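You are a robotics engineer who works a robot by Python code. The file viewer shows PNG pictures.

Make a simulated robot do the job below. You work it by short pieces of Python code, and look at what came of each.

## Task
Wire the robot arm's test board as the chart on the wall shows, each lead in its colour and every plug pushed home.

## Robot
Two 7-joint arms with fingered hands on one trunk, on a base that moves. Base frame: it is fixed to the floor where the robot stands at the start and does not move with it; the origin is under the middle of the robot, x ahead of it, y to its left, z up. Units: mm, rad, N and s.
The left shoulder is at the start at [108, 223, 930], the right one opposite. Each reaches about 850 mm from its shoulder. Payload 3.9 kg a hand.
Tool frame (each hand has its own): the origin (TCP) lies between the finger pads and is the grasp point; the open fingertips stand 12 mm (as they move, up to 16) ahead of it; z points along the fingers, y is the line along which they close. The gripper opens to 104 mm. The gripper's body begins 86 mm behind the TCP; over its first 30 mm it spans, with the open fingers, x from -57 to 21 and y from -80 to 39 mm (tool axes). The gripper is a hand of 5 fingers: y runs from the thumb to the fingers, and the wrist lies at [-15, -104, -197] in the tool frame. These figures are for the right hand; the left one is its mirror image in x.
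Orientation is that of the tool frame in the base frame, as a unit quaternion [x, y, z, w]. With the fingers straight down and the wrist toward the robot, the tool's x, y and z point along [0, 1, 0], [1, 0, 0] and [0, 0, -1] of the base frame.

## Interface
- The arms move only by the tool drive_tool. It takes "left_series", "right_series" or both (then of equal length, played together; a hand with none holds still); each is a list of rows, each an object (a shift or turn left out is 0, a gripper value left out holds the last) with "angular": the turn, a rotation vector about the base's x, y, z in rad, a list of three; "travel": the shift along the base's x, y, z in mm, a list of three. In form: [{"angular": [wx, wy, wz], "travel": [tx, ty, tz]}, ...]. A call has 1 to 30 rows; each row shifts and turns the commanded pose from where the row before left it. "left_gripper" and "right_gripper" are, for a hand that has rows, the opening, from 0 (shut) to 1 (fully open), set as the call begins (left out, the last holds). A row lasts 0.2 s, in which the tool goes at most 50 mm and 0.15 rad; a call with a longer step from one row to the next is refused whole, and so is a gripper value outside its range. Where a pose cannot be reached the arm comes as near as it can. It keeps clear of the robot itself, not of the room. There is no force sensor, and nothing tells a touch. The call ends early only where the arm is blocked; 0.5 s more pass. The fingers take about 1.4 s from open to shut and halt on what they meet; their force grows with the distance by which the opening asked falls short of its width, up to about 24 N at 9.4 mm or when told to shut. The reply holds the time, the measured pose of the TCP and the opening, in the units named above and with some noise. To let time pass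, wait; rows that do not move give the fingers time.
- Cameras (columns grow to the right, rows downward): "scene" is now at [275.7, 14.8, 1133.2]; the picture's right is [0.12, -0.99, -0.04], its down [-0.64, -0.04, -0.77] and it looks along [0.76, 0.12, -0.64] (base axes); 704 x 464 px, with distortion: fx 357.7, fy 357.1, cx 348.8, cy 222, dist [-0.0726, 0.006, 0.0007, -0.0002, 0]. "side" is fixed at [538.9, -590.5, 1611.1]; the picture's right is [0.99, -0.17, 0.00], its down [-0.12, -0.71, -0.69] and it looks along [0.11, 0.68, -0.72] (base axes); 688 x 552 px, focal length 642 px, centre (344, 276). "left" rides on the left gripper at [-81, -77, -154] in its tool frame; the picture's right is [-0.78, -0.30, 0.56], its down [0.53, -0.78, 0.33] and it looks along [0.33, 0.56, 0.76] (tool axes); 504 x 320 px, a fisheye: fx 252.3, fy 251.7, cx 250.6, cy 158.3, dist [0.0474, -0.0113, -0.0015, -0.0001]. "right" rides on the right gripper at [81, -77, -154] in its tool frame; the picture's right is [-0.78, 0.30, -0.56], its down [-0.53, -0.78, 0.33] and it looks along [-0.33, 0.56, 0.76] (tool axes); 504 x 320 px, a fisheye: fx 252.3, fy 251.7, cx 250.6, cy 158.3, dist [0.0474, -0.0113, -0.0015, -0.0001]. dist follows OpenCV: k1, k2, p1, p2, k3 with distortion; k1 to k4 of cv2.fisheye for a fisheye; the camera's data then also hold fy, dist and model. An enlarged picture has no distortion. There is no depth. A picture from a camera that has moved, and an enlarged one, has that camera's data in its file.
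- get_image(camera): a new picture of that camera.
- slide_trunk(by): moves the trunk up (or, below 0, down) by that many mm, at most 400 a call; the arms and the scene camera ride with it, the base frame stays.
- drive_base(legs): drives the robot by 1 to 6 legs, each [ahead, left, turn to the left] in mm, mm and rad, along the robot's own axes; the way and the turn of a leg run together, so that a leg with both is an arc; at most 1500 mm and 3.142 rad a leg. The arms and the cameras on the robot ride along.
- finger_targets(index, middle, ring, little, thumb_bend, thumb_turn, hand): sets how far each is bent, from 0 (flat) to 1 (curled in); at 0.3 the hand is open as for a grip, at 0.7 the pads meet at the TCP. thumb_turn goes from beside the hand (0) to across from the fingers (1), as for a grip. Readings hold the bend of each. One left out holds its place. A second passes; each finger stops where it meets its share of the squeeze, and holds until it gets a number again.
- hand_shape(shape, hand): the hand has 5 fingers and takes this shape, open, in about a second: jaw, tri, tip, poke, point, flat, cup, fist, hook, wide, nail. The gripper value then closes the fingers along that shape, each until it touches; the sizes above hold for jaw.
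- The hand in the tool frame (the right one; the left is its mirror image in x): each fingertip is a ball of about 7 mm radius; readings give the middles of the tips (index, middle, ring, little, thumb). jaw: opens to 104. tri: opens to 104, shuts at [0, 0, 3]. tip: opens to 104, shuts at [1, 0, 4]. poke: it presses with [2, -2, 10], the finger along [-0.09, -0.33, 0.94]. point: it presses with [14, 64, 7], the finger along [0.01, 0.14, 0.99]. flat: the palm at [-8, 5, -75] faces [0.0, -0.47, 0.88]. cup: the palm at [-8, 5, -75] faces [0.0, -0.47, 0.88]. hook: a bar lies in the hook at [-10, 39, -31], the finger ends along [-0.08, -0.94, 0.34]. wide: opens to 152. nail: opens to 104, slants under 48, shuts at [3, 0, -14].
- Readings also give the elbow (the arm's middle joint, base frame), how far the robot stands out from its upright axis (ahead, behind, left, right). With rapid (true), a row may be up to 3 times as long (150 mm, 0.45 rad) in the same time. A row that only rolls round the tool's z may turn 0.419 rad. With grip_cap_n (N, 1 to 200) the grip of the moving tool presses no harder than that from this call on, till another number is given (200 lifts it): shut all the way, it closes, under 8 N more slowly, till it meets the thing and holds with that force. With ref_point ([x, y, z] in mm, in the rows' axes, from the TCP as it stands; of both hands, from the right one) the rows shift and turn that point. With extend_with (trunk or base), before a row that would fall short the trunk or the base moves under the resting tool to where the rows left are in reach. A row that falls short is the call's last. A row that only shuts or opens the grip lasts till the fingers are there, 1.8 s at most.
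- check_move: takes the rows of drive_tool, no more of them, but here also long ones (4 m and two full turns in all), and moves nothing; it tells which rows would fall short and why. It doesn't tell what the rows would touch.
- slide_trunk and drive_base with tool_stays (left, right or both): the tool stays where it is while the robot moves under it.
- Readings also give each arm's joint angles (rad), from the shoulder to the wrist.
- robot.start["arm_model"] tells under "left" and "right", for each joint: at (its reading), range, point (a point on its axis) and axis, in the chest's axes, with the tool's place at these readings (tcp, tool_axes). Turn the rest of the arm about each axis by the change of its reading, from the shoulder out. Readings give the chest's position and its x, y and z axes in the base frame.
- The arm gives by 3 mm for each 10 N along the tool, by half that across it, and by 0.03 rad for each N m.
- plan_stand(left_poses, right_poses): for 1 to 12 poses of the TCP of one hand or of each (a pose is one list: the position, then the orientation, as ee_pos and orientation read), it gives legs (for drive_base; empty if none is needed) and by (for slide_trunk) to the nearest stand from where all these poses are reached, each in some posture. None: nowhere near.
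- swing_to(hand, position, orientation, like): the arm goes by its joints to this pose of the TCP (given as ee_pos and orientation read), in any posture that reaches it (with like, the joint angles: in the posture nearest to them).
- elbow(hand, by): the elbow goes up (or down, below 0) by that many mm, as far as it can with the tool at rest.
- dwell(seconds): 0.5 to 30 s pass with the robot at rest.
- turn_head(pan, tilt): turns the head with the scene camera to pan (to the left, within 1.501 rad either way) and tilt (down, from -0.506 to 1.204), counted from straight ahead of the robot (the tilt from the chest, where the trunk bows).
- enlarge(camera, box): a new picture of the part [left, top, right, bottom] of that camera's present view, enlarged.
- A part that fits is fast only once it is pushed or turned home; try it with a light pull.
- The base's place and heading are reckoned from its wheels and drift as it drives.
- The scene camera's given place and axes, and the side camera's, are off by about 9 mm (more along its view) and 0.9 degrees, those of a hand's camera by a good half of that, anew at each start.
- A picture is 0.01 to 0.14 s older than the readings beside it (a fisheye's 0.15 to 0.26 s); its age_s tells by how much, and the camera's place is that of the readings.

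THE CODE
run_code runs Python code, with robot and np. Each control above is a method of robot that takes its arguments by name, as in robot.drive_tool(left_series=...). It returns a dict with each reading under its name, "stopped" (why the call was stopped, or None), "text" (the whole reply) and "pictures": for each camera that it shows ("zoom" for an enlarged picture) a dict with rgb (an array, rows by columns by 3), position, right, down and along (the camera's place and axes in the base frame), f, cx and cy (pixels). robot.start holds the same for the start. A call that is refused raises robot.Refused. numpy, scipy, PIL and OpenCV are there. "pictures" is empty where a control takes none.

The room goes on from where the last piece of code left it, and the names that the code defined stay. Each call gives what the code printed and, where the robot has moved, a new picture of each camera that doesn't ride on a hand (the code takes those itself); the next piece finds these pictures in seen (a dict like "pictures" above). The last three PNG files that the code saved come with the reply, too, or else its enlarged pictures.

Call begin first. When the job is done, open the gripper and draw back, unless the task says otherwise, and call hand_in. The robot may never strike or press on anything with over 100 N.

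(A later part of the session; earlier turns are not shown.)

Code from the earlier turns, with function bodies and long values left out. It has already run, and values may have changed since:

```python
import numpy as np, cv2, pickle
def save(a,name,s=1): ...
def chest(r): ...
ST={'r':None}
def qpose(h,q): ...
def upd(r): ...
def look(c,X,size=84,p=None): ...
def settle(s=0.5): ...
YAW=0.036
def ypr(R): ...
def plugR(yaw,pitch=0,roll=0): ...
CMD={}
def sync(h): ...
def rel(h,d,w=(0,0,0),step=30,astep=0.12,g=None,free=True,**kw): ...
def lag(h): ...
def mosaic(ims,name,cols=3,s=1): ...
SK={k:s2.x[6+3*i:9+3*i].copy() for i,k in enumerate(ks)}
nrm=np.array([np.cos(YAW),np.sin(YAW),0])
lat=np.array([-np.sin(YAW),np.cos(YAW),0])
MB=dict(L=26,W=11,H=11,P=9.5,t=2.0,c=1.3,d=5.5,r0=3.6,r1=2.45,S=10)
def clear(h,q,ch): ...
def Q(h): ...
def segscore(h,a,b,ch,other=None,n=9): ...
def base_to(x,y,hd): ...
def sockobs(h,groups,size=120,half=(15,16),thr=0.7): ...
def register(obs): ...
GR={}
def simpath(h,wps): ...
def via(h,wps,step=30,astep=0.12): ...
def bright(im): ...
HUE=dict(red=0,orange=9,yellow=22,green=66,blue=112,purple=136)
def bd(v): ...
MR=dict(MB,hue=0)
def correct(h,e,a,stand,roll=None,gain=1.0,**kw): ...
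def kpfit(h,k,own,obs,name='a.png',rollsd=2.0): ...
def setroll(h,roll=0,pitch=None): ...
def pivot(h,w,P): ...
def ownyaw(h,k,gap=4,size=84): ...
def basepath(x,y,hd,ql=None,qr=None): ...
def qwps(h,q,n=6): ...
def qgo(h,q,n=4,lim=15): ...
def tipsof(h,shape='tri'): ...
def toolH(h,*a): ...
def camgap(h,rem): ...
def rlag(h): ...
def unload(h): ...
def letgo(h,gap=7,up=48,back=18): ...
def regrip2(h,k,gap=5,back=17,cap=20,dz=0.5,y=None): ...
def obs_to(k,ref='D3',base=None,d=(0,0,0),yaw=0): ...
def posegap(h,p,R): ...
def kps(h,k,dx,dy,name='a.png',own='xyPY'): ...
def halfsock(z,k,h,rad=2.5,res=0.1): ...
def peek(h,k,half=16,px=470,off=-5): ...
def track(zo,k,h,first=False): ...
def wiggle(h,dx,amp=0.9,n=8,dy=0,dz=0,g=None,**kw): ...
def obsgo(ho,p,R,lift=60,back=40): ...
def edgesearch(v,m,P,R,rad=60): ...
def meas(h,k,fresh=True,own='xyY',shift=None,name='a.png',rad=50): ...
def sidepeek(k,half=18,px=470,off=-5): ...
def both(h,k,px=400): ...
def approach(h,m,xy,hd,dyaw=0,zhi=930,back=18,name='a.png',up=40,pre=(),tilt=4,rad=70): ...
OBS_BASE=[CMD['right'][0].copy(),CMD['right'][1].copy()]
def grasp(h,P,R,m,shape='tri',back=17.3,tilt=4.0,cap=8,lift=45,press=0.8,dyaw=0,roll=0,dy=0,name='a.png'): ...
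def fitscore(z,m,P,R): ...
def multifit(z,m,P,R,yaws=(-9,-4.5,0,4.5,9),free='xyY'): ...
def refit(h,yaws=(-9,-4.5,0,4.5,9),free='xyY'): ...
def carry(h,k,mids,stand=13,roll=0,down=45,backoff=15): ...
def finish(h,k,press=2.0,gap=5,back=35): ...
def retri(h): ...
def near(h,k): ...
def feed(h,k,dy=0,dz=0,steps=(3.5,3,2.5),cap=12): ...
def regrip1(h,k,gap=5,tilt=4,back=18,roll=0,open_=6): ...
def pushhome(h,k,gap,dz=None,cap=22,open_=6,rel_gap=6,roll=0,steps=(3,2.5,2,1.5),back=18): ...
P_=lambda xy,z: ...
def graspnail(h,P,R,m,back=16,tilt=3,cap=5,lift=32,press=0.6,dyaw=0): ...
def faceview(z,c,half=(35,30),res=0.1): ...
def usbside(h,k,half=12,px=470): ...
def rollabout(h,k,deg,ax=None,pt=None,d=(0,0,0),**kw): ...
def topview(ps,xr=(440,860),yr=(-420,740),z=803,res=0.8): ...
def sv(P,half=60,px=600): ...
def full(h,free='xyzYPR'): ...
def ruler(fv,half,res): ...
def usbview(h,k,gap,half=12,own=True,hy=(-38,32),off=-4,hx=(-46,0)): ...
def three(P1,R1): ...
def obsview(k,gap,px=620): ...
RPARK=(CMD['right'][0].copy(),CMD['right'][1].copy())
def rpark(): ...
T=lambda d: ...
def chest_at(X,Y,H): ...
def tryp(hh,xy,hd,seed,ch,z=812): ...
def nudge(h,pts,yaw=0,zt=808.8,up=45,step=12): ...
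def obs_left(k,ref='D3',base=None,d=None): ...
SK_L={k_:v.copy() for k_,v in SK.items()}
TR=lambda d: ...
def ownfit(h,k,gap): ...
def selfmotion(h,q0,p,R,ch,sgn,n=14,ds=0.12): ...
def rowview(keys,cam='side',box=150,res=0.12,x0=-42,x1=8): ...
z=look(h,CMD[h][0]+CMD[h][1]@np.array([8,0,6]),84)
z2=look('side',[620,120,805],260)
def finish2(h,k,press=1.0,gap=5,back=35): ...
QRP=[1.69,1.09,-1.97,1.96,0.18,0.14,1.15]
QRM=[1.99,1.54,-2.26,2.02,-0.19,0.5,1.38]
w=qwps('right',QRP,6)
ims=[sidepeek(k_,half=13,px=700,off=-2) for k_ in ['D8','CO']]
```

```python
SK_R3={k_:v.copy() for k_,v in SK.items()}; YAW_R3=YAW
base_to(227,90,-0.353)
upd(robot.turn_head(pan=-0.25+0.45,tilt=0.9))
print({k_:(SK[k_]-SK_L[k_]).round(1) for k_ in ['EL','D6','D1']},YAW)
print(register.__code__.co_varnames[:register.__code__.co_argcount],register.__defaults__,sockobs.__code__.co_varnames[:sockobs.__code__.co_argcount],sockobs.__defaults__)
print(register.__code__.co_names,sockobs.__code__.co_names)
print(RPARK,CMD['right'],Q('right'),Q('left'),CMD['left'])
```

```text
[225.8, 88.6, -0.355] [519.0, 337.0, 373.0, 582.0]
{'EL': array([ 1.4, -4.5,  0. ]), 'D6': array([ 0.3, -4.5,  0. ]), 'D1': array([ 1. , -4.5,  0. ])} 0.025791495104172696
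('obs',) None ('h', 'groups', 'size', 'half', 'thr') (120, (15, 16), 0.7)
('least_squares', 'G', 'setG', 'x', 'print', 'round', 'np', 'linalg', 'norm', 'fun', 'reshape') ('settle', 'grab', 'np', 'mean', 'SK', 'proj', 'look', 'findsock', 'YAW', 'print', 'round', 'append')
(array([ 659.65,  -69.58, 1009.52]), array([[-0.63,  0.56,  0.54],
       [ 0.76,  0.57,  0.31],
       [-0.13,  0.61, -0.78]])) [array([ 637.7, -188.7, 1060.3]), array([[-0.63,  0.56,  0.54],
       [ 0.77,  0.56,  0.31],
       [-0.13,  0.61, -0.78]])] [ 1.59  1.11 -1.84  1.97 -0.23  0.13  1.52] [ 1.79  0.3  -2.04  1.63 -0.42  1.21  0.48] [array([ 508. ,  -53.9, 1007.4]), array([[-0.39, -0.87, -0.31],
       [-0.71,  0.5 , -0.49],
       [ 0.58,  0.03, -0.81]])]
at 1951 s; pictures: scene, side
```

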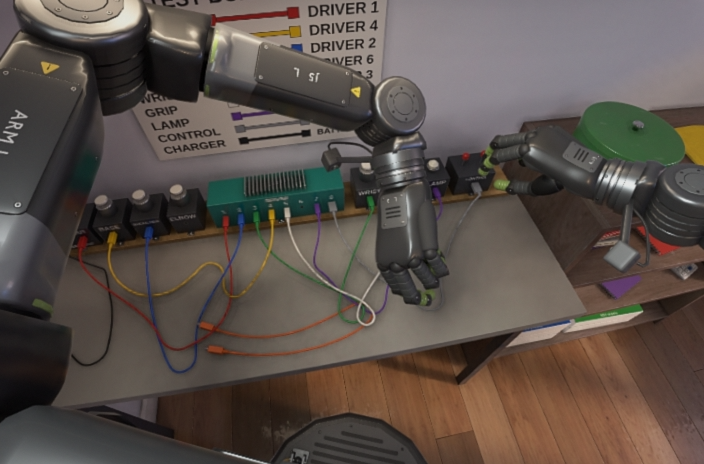

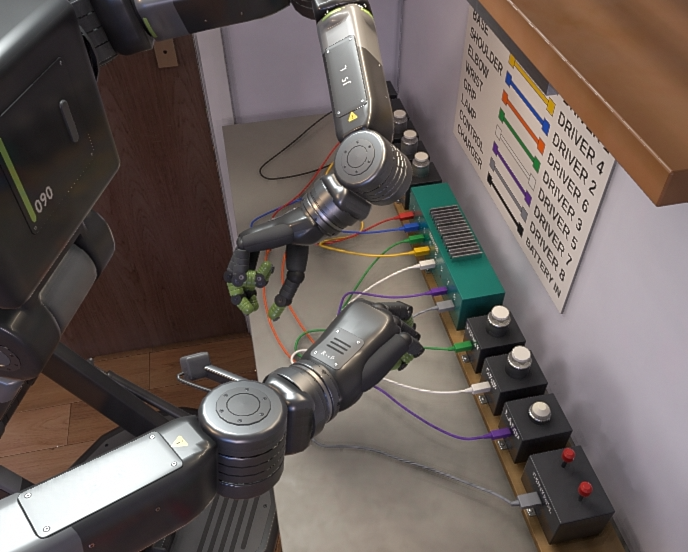

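```python
h='left'; QLB=np.array([1.75,0.81,-2.13,2.02,-1.54,1.76,0.3])
p,R=qpose('left',QLB); print(p,ypr(R@np.diag([-1,1,-1])),segscore('left',Q('left'),QLB,chest(ST['r']),Q('right'),n=15))
w=qwps('left',QLB,8); print([p.round() for p,_ in w]); print(simpath('left',w))
print(obs_to('EL','BASE',OBS_BASE)[0],obs_to('D6',d=-lat*80+[0,0,5])[0],obs_to('D6')[0])
```

```text
[639.76 259.36 934.72] [17.9   4.41 -0.4 ] 46.07214355019519
[array([522., -11., 988.]), array([539.,  31., 972.]), array([556.,  73., 959.]), array([574., 113., 948.]), array([591., 153., 940.]), array([608., 190., 935.]), array([624., 226., 933.]), array([640., 259., 935.])]
[(100, (39, 'shelf'), np.float64(0.0)), (123, (32, 'shelf'), np.float64(0.0)), (142, (26, 'shelf'), np.float64(0.0)), (162, (19, 'shelf'), np.float64(0.0)), (181, (14, 'shelf'), np.float64(0.0)), (201, (9, 'shelf'), np.float64(0.0)), (220, (5, 'shelf'), np.float64(0.0)), (239, (4, 'shelf'), np.float64(0.0))] [ 2.04  0.59 -2.55  2.02 -1.35  1.43  0.26] ['every row is in reach']
True
[739.21  96.78 912.15] [ 742.14 -193.31  888.25] [ 740.07 -113.34  883.25]
at 1951 s; pictures: scene, side
```

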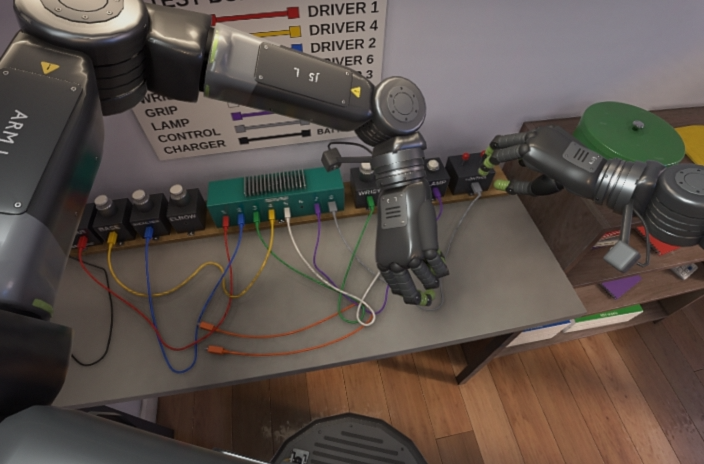

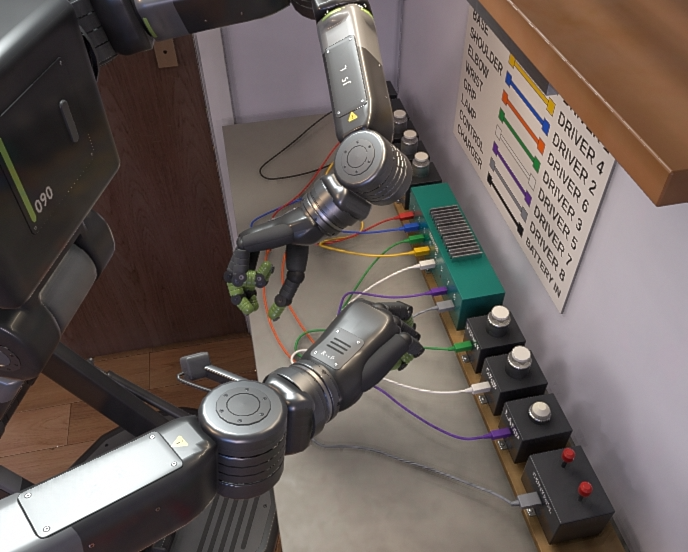

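```python
ch=chest(ST['r']); print(ST['r']['left_elbow'])
_=selfmotion('left',Q('left'),*CMD['left'],ch,-1,n=5)
upd(robot.elbow(hand='left',by=-45)); print(Q('left'),ST['r']['left_elbow'],clear('left',Q('left'),chest(ST['r'])))
w=qwps('left',QLB,8); print(simpath('left',w))
```

```text
[640.2, 265.1, 1290.9]
[ 1.69  0.34 -1.91  1.62 -0.54  1.27  0.58] 0.1 (np.float64(72.96234598942405), 'shelf') [ 645.  198. 1240.] 0.66
[ 1.59  0.36 -1.77  1.62 -0.66  1.33  0.67] 0.0 (np.float64(101.93487996582931), 'shelf') [ 647.  203. 1217.] 0.68
[ 1.48  0.38 -1.62  1.62 -0.77  1.4   0.75] 0.0 (np.float64(132.46741425636412), 'shelf') [ 646.  207. 1194.] 0.61
[ 1.37  0.37 -1.48  1.62 -0.88  1.48  0.83] 0.0 (np.float64(163.87933514881536), 'shelf') [ 643.  208. 1171.] 0.53
[ 1.26  0.36 -1.33  1.62 -0.98  1.57  0.9 ] 0.0 (np.float64(169.59522324510482), 'shelf') [ 637.  206. 1148.] 0.44
[ 1.62  0.35 -1.83  1.62 -0.62  1.29  0.63] [643.0, 279.4, 1246.2] (np.float64(86.85779483621582), 'shelf')
[(100, (78, 'shelf'), np.float64(0.0)), (123, (70, 'shelf'), np.float64(0.0)), (142, (63, 'shelf'), np.float64(0.0)), (161, (56, 'shelf'), np.float64(0.0)), (181, (50, 'shelf'), np.float64(0.0)), (201, (45, 'shelf'), np.float64(0.0)), (221, (41, 'shelf'), np.float64(0.0)), (240, (38, 'shelf'), np.float64(0.0))] [ 1.9   0.73 -2.33  2.02 -1.46  1.62  0.29] ['every row is in reach']
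True
at 1953 s; pictures: scene, side
```

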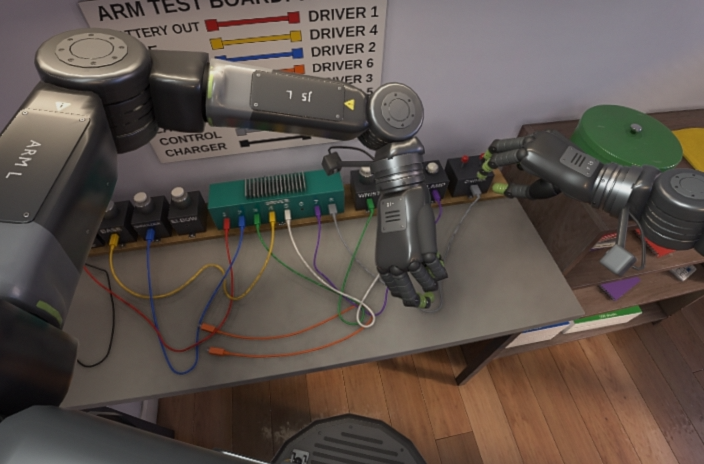

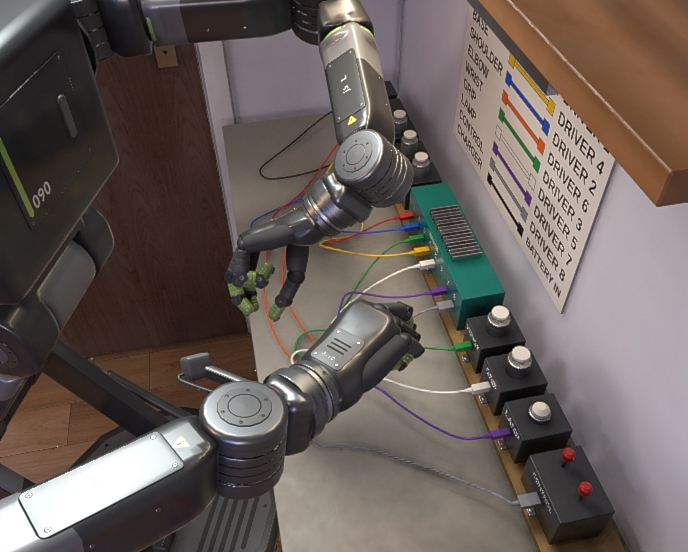

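```python
qgo('left',QLB,4,lim=28)
print(Q('left'),clear('left',Q('left'),chest(ST['r'])))
wr=[RPARK]
if simpath('right',wr): via('right',wr,step=40)
settle()
o1=sockobs('right',[['EL'],['D6']])
```

```text
[ 1.68  0.47 -1.94  1.73 -0.83  1.38  0.53] 72 shelf
   [ 1.74  0.56 -2.05  1.83 -1.05  1.48  0.45] 61 shelf
   [ 1.79  0.67 -2.15  1.93 -1.27  1.57  0.36] 52 shelf
   [ 1.85  0.75 -2.27  2.02 -1.49  1.67  0.29] 48 shelf
[ 1.85  0.75 -2.27  2.02 -1.49  1.67  0.29] (np.float64(47.65640600398575), 'shelf')
[(156, (174, 'tin'), np.float64(0.0))] [ 1.38  0.81 -1.78  1.99 -0.26 -0.22  1.47] ['every row is in reach']
   EL 0.85 [2.1 0.3]   D6 0.89 [ 1.  -1.1]
at 1960 s; pictures: scene, side, 4277_zoom.png, 4278_zoom.png
```

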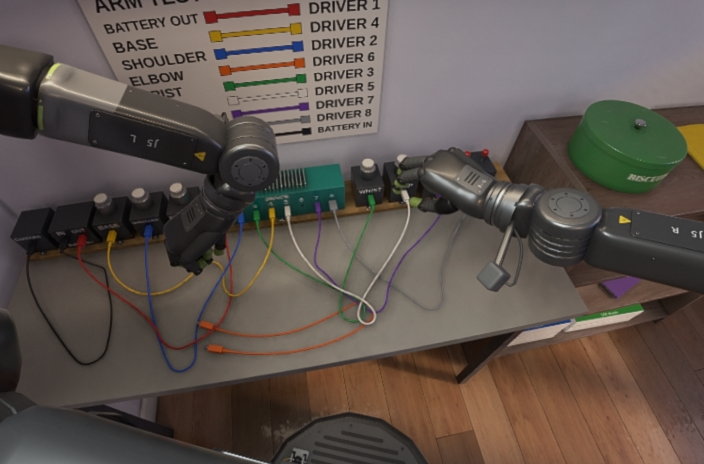

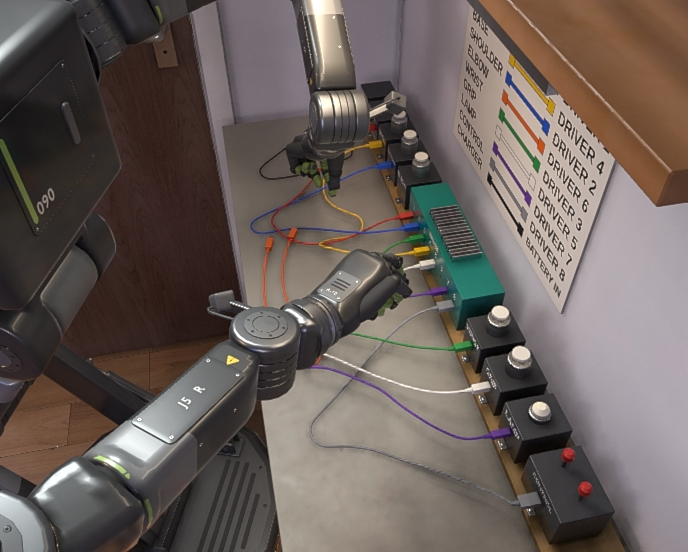

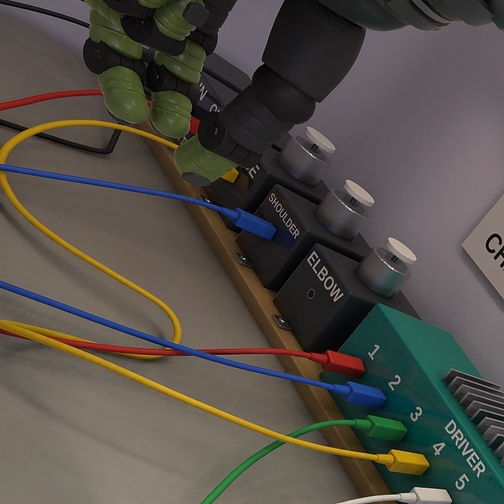

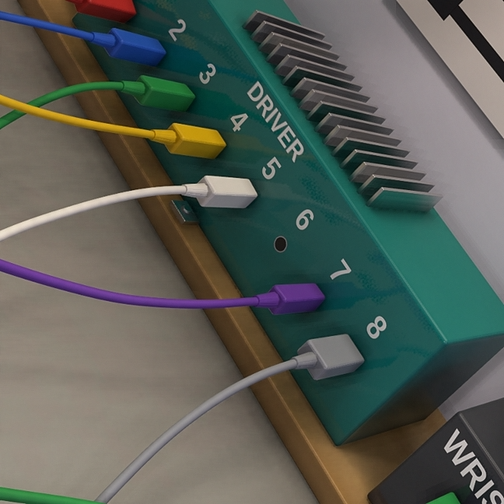

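```python
p2=RPARK[0]+[-20,120,-50]
if simpath('right',[(p2,RPARK[1])]): via('right',[(p2,RPARK[1])],step=40)
o2=sockobs('right',[['EL'],['D6']]); print()
try:
    o3=sockobs('left',[['EL'],['D6']])
except Exception as ex_: print('left',ex_); o3=[]
print(len(o1),len(o2),len(o3))
old={k_:v.copy() for k_,v in SK.items()}
register(o1+o2); print({k_:(SK[k_]-old[k_]).round(1) for k_ in ['EL','D6']},YAW)
if simpath('right',[RPARK]): via('right',[RPARK],step=40)
```

```text
[(78, (179, 'table'), np.float64(0.0))] [ 1.24  0.51 -1.81  2.03 -0.31 -0.58  1.43] ['every row is in reach']
   EL 0.82 [ 1.3 -0.1]   D6 0.86 [-0.7 -1.1]

   EL 0.67 [  4.9 -10.8]
2 2 0
G [-2.2  -7.52] -0.0114 res [1.22 0.15 0.51 1.04]
{'EL': array([-1.2, -0.1,  0. ]), 'D6': array([-1.5, -0.1,  0. ])} 0.0245674787054024
[(91, (188, 'table'), np.float64(0.0))] [ 1.42  0.81 -1.8   2.01 -0.24 -0.23  1.47] ['every row is in reach']
at 1965 s; pictures: scene, side, 4284_zoom.png, 4285_zoom.png, 4288_zoom.png
```

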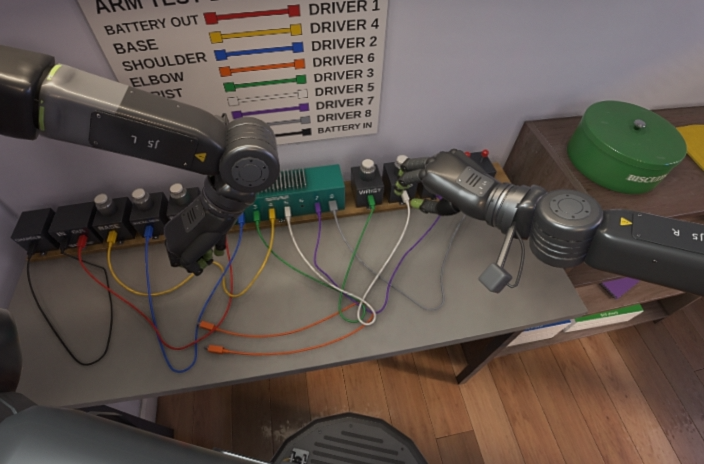

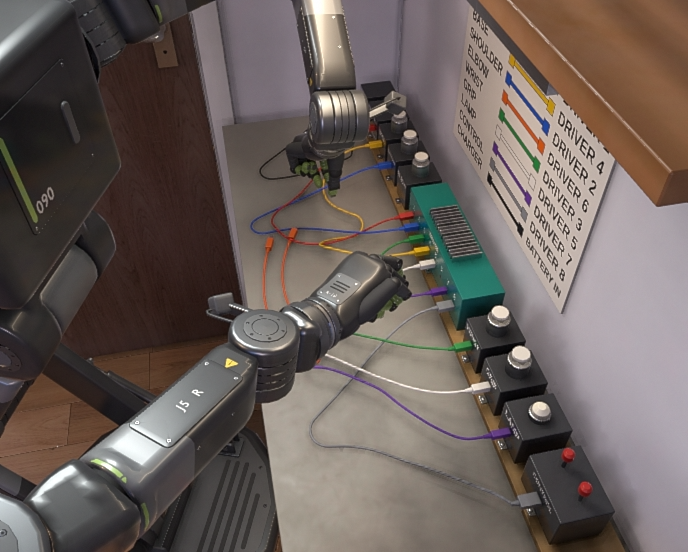

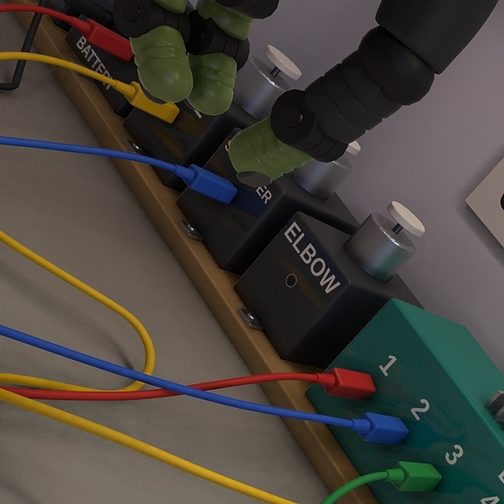

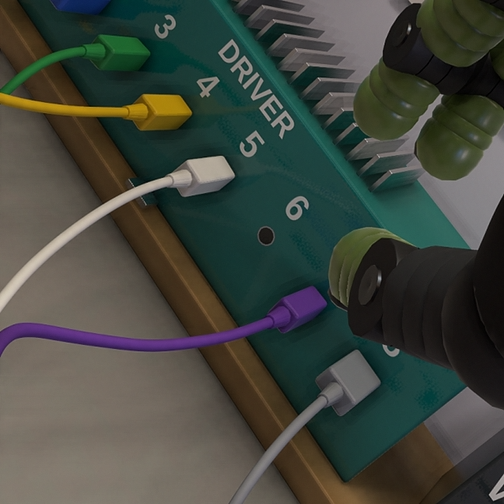

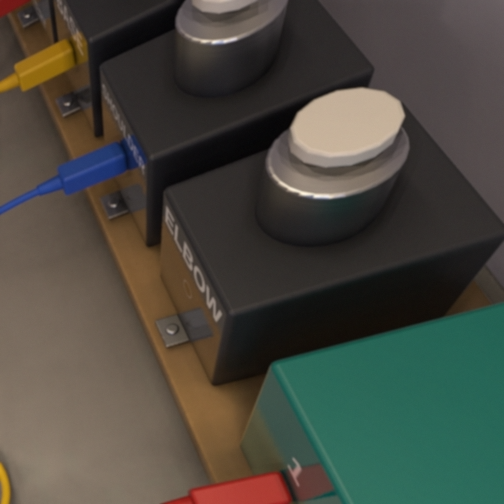

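```python
h='left'; m=dict(MB,hue=HUE['orange']); MO=m
upd(robot.hand_shape(shape='tri',hand=h)); rel(h,[0,0,0],g=18/104,grip_cap_n=8)
wps=[([570,250,915],T(50)),([525,255,880],T(85))]
if simpath(h,wps): via(h,wps)
settle()
ps=[look(h,[550,300,804],150),look(h,[550,290,804],240)]
im=topview(ps,xr=(470,650),yr=(180,400),res=0.22,z=808); save(bright(im),'a.png')
```

```text
[(151, (56, 'shelf'), np.float64(0.0)), (161, (82, 'shelf'), np.float64(0.0))] [ 1.69  0.96 -2.26  2.08 -1.16  1.27  1.17] ['every row is in reach']
at 1971 s; pictures: scene, side, a.png
```

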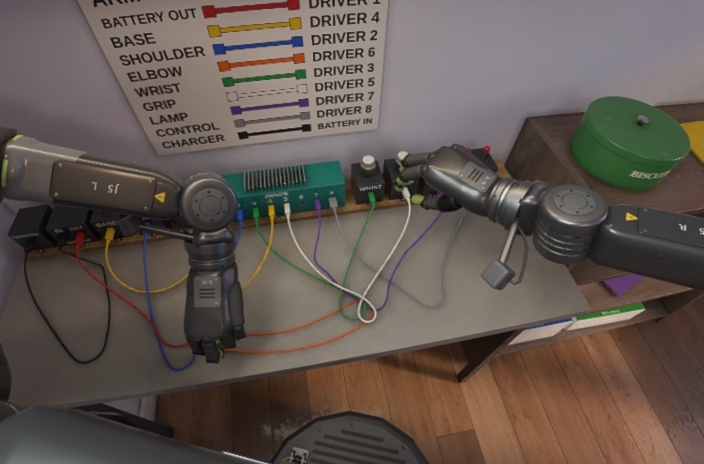

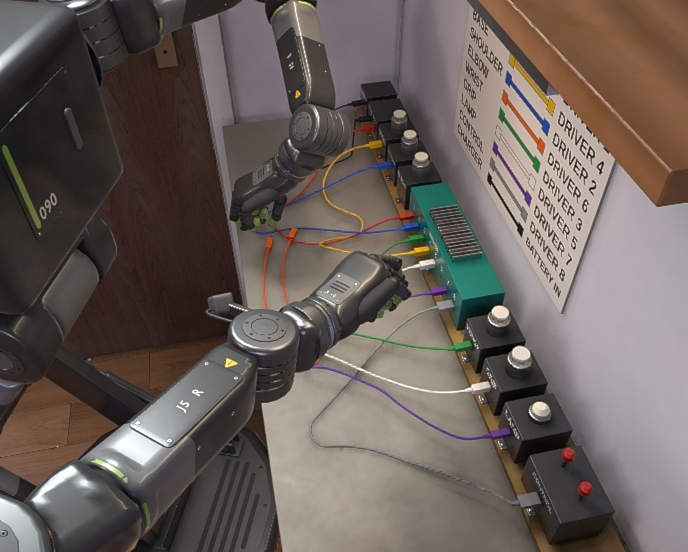

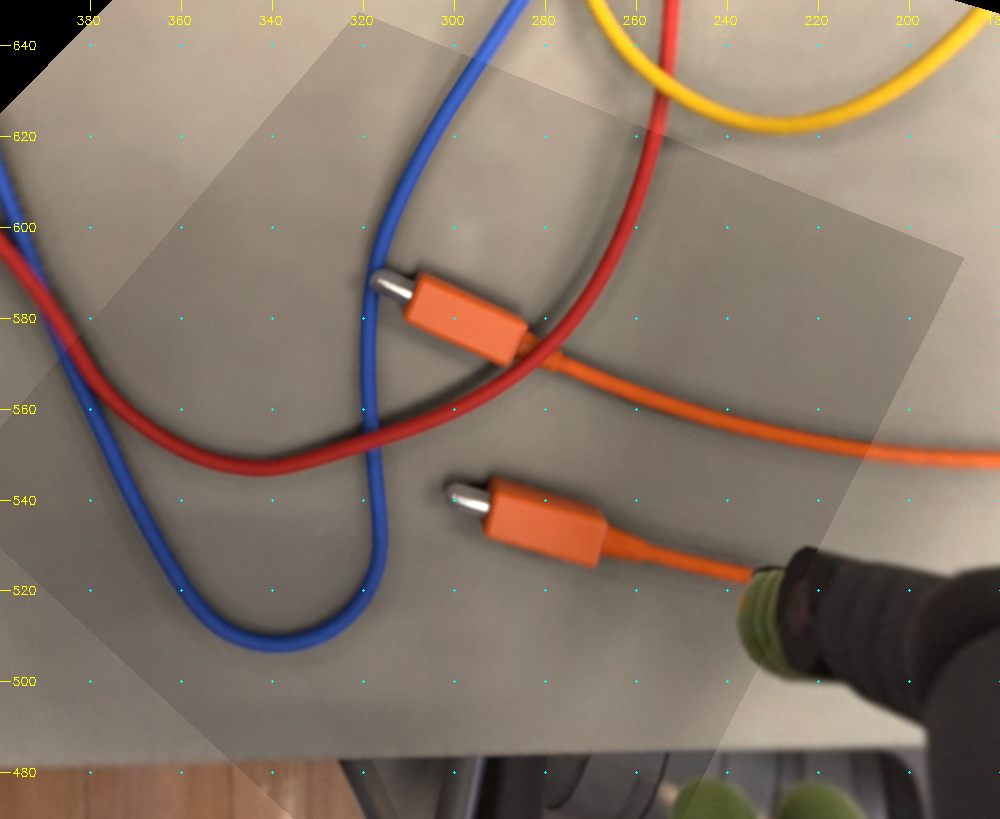

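```python
upd(robot.hand_shape(shape='poke',hand=h)); settle()
nudge(h,[(569.5,307),(563,297),(558,290),(555,286)],yaw=np.radians(75),up=50,step=6,zt=808.3)
via(h,[([525,245,880],T(85))]); settle()
ps=[look(h,[560,300,804],110),look(h,[550,290,804],240)]
im=topview(ps,xr=(490,650),yr=(200,380),res=0.2,z=808); save(bright(im),'a.png')
```

```text
[(210, (114, 'table'), np.float64(0.0)), (244, (64, 'table'), np.float64(0.0)), (236, (64, 'table'), np.float64(0.0)), (229, (64, 'table'), np.float64(0.0)), (225, (64, 'table'), np.float64(0.0)), (223, (74, 'table'), np.float64(0.0))] [ 1.65  1.03 -2.22  1.99 -1.22  1.38  0.89] ['every row is in reach']
lag [ 0.19 -0.7   0.1 ]
  OFF by [ 7.5  5.  -1.5] [ 0.28 -0.4  -0.2 ]
Traceback (most recent call last):
  File "code376", line 3, in <module>
    via(h,[([525,245,880],T(85))]); settle()
    ~~~^^^^^^^^^^^^^^^^^^^^^^^^^^^
  File "code65", line 19, in via
    if not blend(h): sync(h); raise RuntimeError('pose not reached')
                              ^^^^^^^^^^^^^^^^^^^^^^^^^^^^^^^^^^^^^^
RuntimeError: pose not reached
at 1982 s; pictures: scene, side
```

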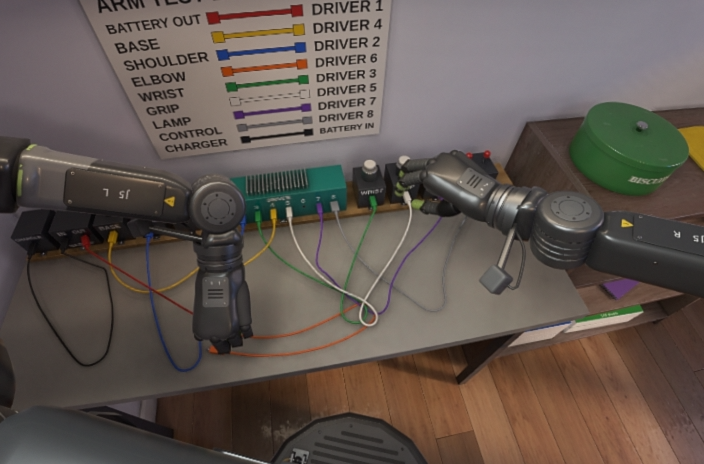

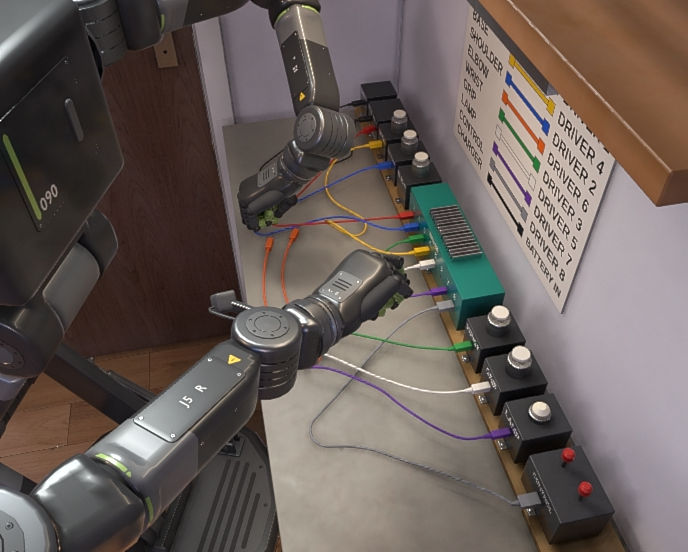

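```python
print(ST['r']['text'][:300]); print(CMD[h][0],ST['r']['left_ee_pos'])
rel(h,[25,22,-5],step=20); settle()
print(lag(h),ST['r']['left_fingertips'])
z=look(h,CMD[h][0],170); z2=look('side',CMD[h][0],115); z3=look('right',CMD[h][0],100)
mosaic([bright(z['rgb']),bright(z2['rgb']),bright(z3['rgb'])],'a.png')
```

```text
time: 1982.5
left_ee_pos: [532.5, 250.0, 878.5]
left_orientation: [-0.674, 0.738, 0.023, 0.03]
left_width: 0.0
left_shape: poke
left_bend: [0.76, 0.93, 0.95, 0.96, 1.0, 1.0]
left_fingertips: [[-5.3, -13.7, -4.4], [8.8, -3.5, -47.1], [25.4, -6.7, -54.7], [37.5, -9.2, -62.5], [-5.9, -3.7, -40.6]]
left
[532.5 250.  878.5] [532.5, 250.0, 878.5]
  OFF by [-4.8 -6.1  1.2] [-0.25 -0.08  0.16]
Traceback (most recent call last):
  File "code377", line 2, in <module>
    rel(h,[25,22,-5],step=20); settle()
    ~~~^^^^^^^^^^^^^^^^^^^^^^
RuntimeError: pose not reached
at 1984 s; pictures: scene, side
```

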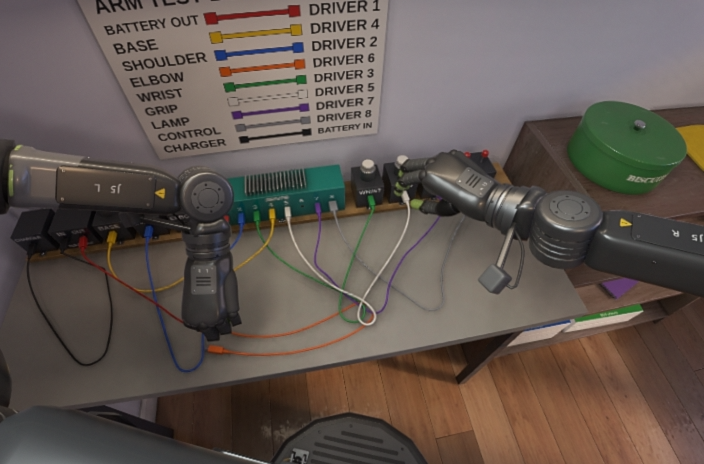

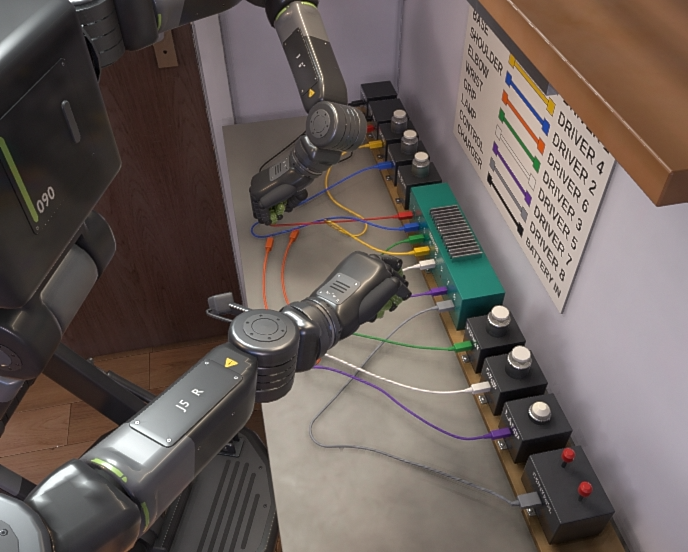

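```python
settle(); sync(h); print(CMD[h][0],ST['r']['left_fingertips'],ST['r']['left_bend'])
z=look(h,CMD[h][0],170); z2=look('side',CMD[h][0],115); z3=look('right',CMD[h][0],100); z4=look('scene',[640,330,830],300)
mosaic([bright(z['rgb']),bright(z2['rgb']),bright(z3['rgb']),z4['rgb']],'a.png',cols=2)
mosaic([sidepeek(k_,half=24,px=450,off=-8) for k_ in ['OUT','D1','D2','BASE']],'b.png',cols=4)
```

```text
[551.5 267.4 876.7] [[-0.9, 7.2, 4.9], [8.8, -3.5, -47.1], [25.4, -6.7, -54.7], [37.5, -9.2, -62.5], [-6.8, -2.5, -41.1]] [0.65, 0.93, 0.95, 0.96, 1.0, 1.0]
at 1985 s; pictures: scene, side, a.png, b.png
```

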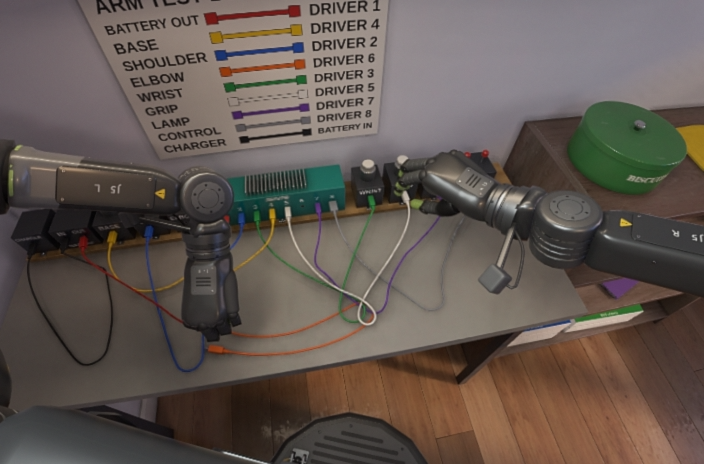

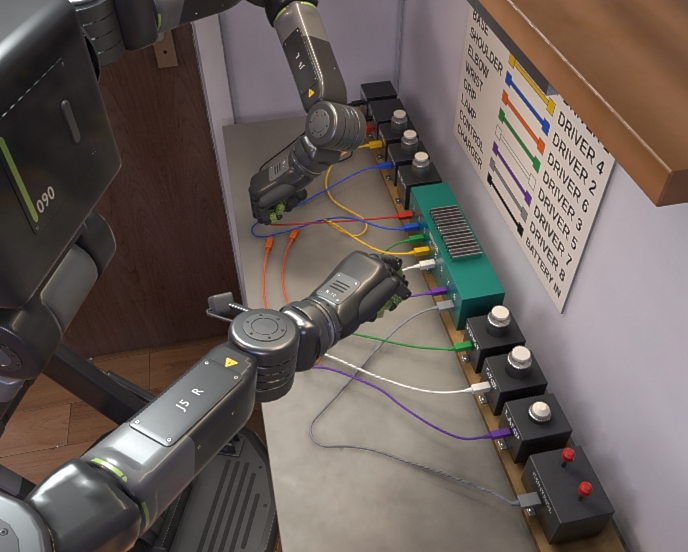

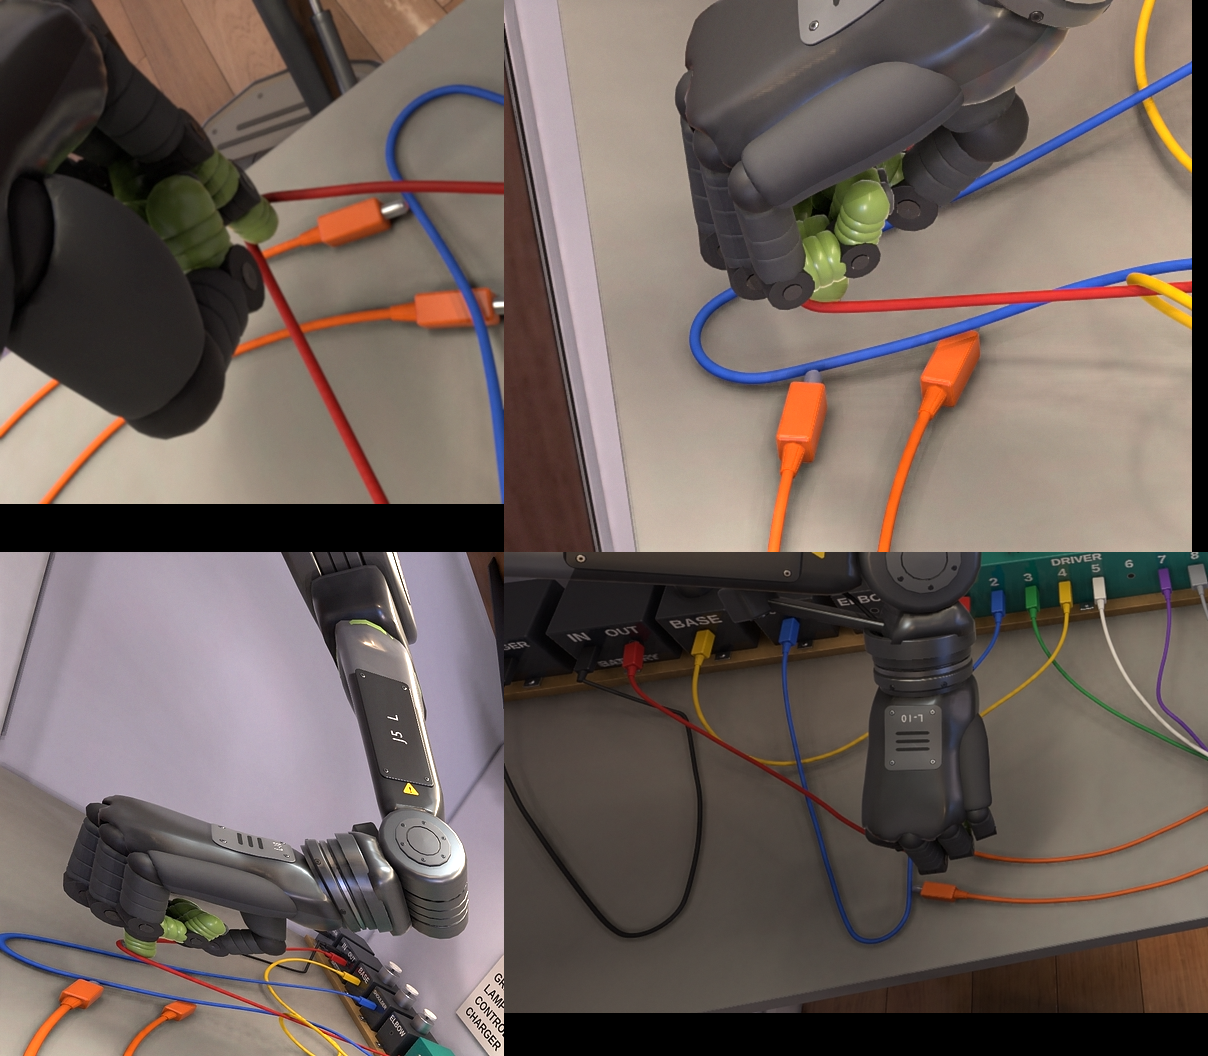

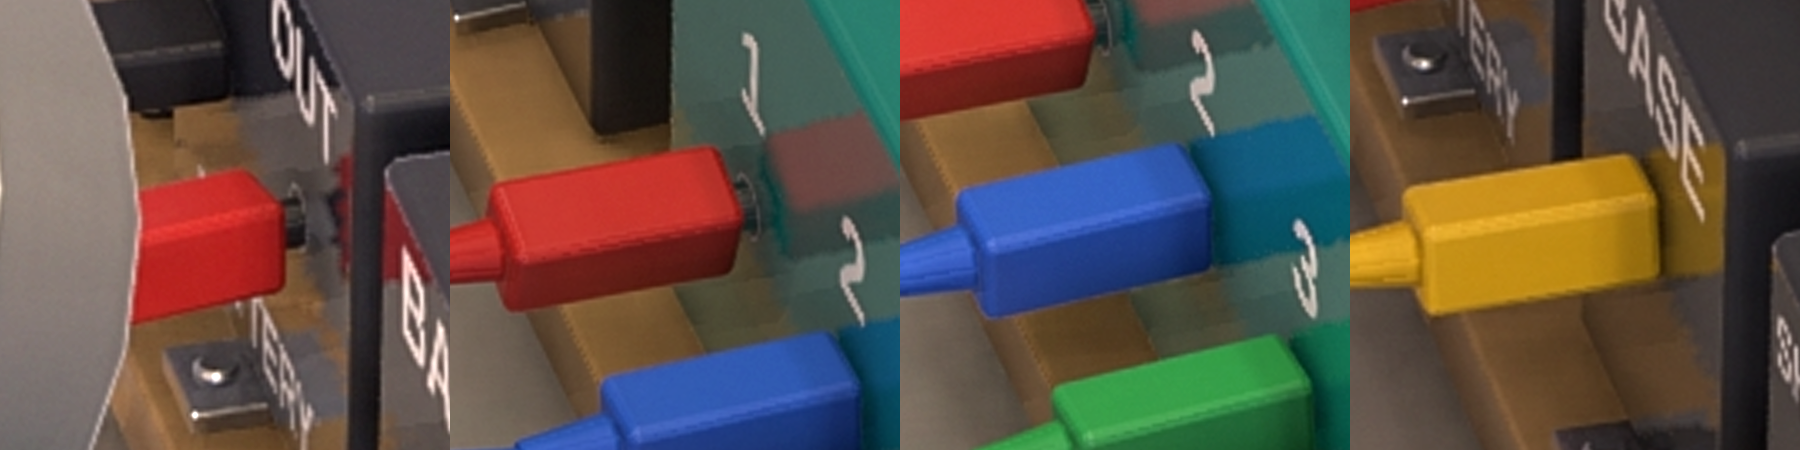

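```python
wps=[([585,310,868],T(85)),([612,345,845],T(85))]
if simpath(h,wps): via(h,wps,step=12)
settle(); print(lag(h),ST['r']['left_bend'])
z=look(h,CMD[h][0],170); z2=look('side',CMD[h][0]+[0,0,-15],115); z3=look('right',CMD[h][0],84); z4=look('scene',[640,330,830],300)
mosaic([bright(z['rgb']),bright(z2['rgb']),bright(z3['rgb']),z4['rgb']],'a.png',cols=2)
```

```text
[(222, (120, 'table'), np.float64(0.0)), (263, (97, 'table'), np.float64(0.0))] [ 1.53  1.11 -2.13  1.73 -1.24  1.46  0.79] ['every row is in reach']
[-1.4  -1.07 -1.62] [0.71, 0.93, 0.95, 0.96, 1.0, 1.0]
at 1989 s; pictures: scene, side, a.png
```

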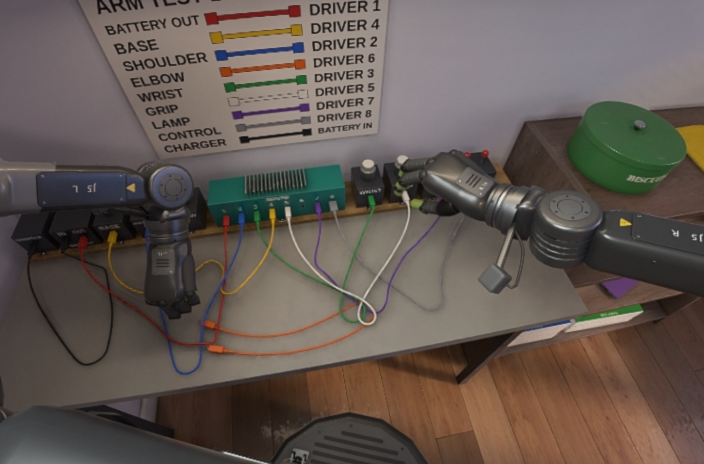

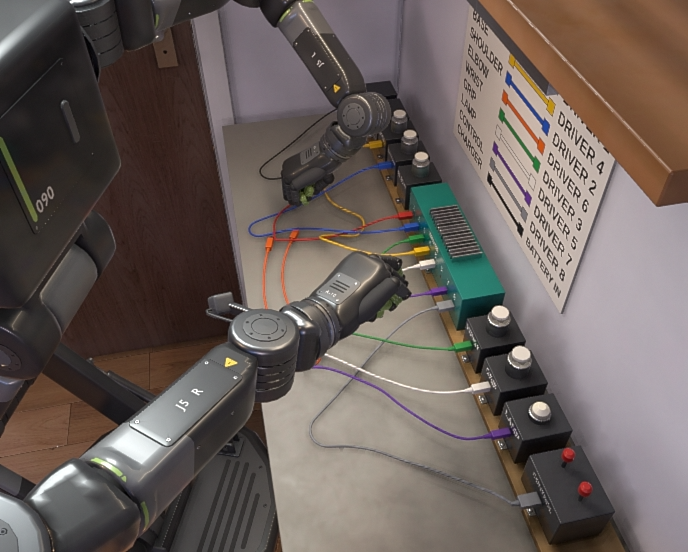

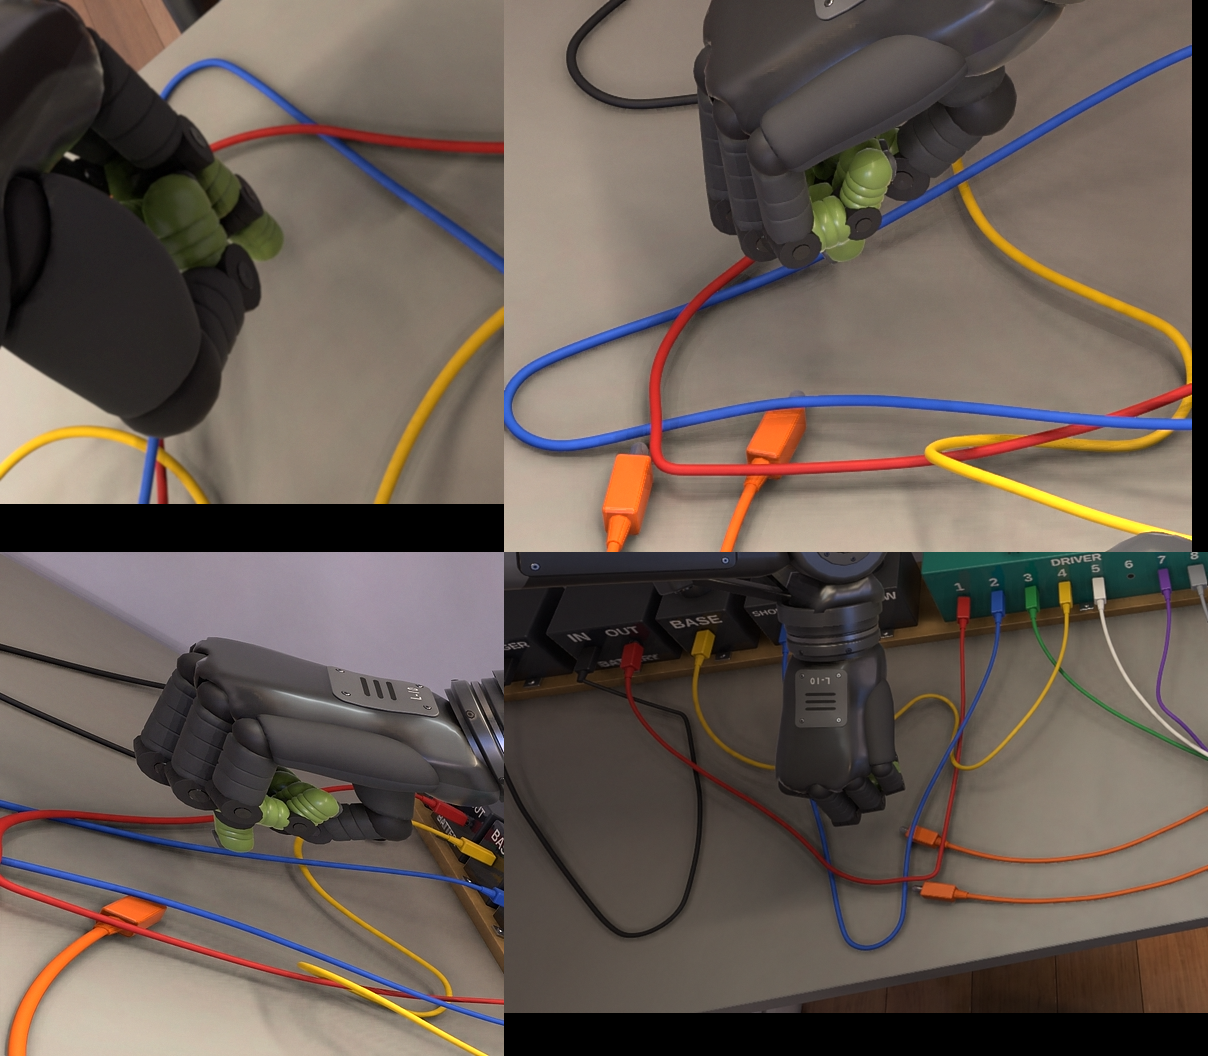

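```python
rel(h,[0,0,60],step=15); settle()
k='D1'; GR[h]=dict(GR.get(h,{}),m=MR,Rw=plugR(YAW))
Rg=toolH(h,YAW,np.radians(4),0); hov=SK[k]-nrm*60+[0,0,65]-Rg@tipsof(h,'tip')
wps=[([660,310,915],T(40)),(hov,Rg)]
if simpath(h,wps): via(h,wps)
d,ex=regrip1(h,k,gap=3.7,open_=4.5,back=18); save(GR['rgim'],'b.png'); print(d,ex)
save(rowview(['D1','D2','D3'],box=115),'a.png')
```

```text
[(204, (103, 'shelf'), np.float64(0.0)), (155, (68, 'back'), np.float64(0.0))] [ 1.7   0.76 -2.13  1.75 -1.76  1.7  -0.17] ['every row is in reach']
multifit 74 [795.54 261.97 845.2 ] [-2.3 -0.   0. ]
plug [-3.  -2.9  0. ] yaw -3.7 edge (-0.8119047619047621, 42, 42)
[-2.97 -2.86  0.  ] -0.8119047619047621
at 1999 s; pictures: scene, side, b.png, a.png
```

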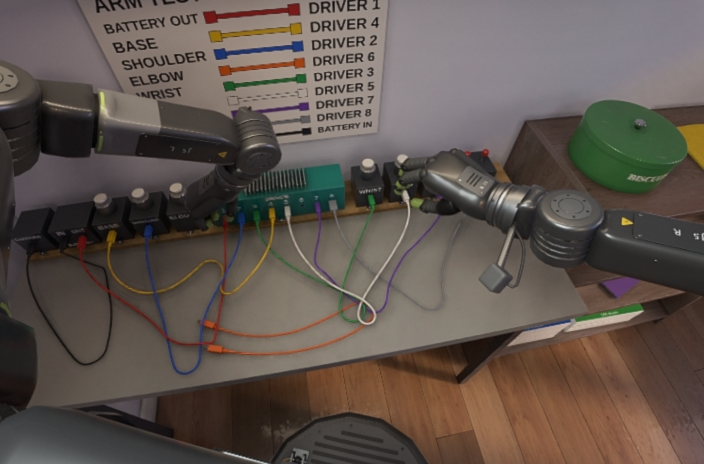

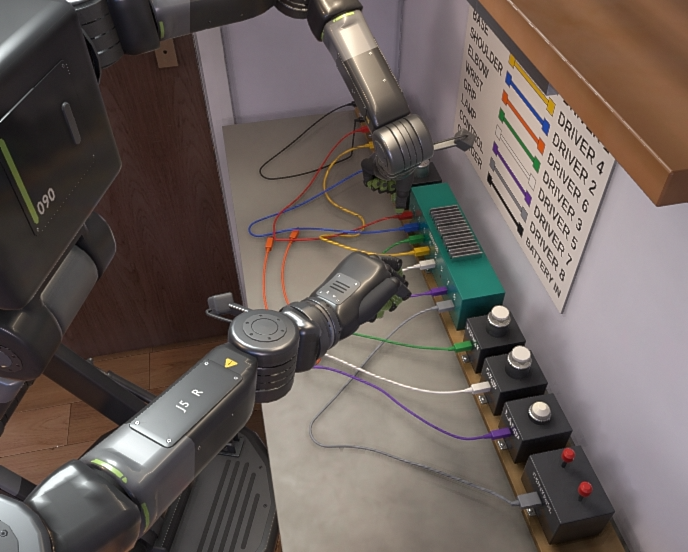

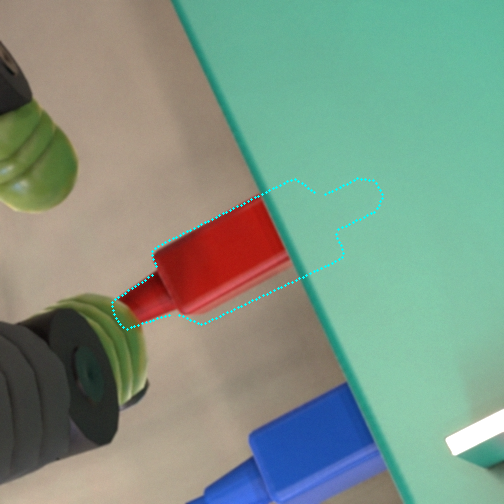

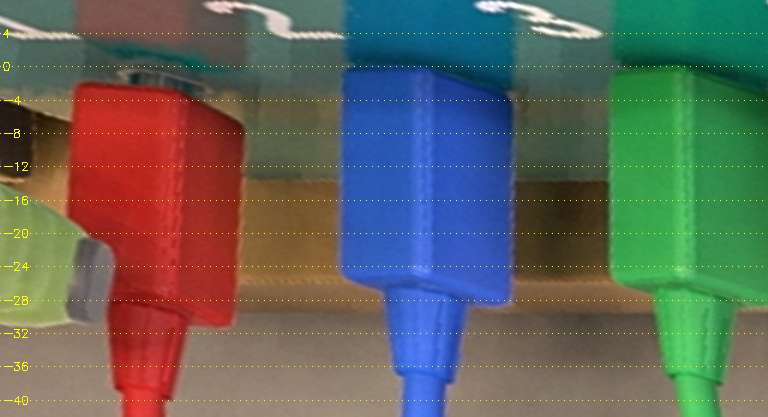

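```python
regrip2(h,k,gap=2.8+ex,back=19,dz=2.3,cap=22,y=-2.0); ims=[both(h,k)]
for s in (2.5,2.2,1.8,1.2):
    wiggle(h,s,amp=0.7); ims.append(both(h,k))
    if bd(lag(h))[0]<-5.6: break
mosaic(ims[-4:],'a.png',cols=4)
```

```text
lag [-0.6  0.7  0.1] w 5.6 s 0.40
  lag [-0.8  0.4 -0.4] w 5.6 s 0.41
  lag [-3.3  0.2 -1.6] w 6.1 s 0.39
  lag [-3.1 -0.3 -0.5] w 6.0 s 0.31
  lag [-4.  -0.2 -0.7] w 5.8 s 0.34
at 2013 s; pictures: scene, side, a.png
```

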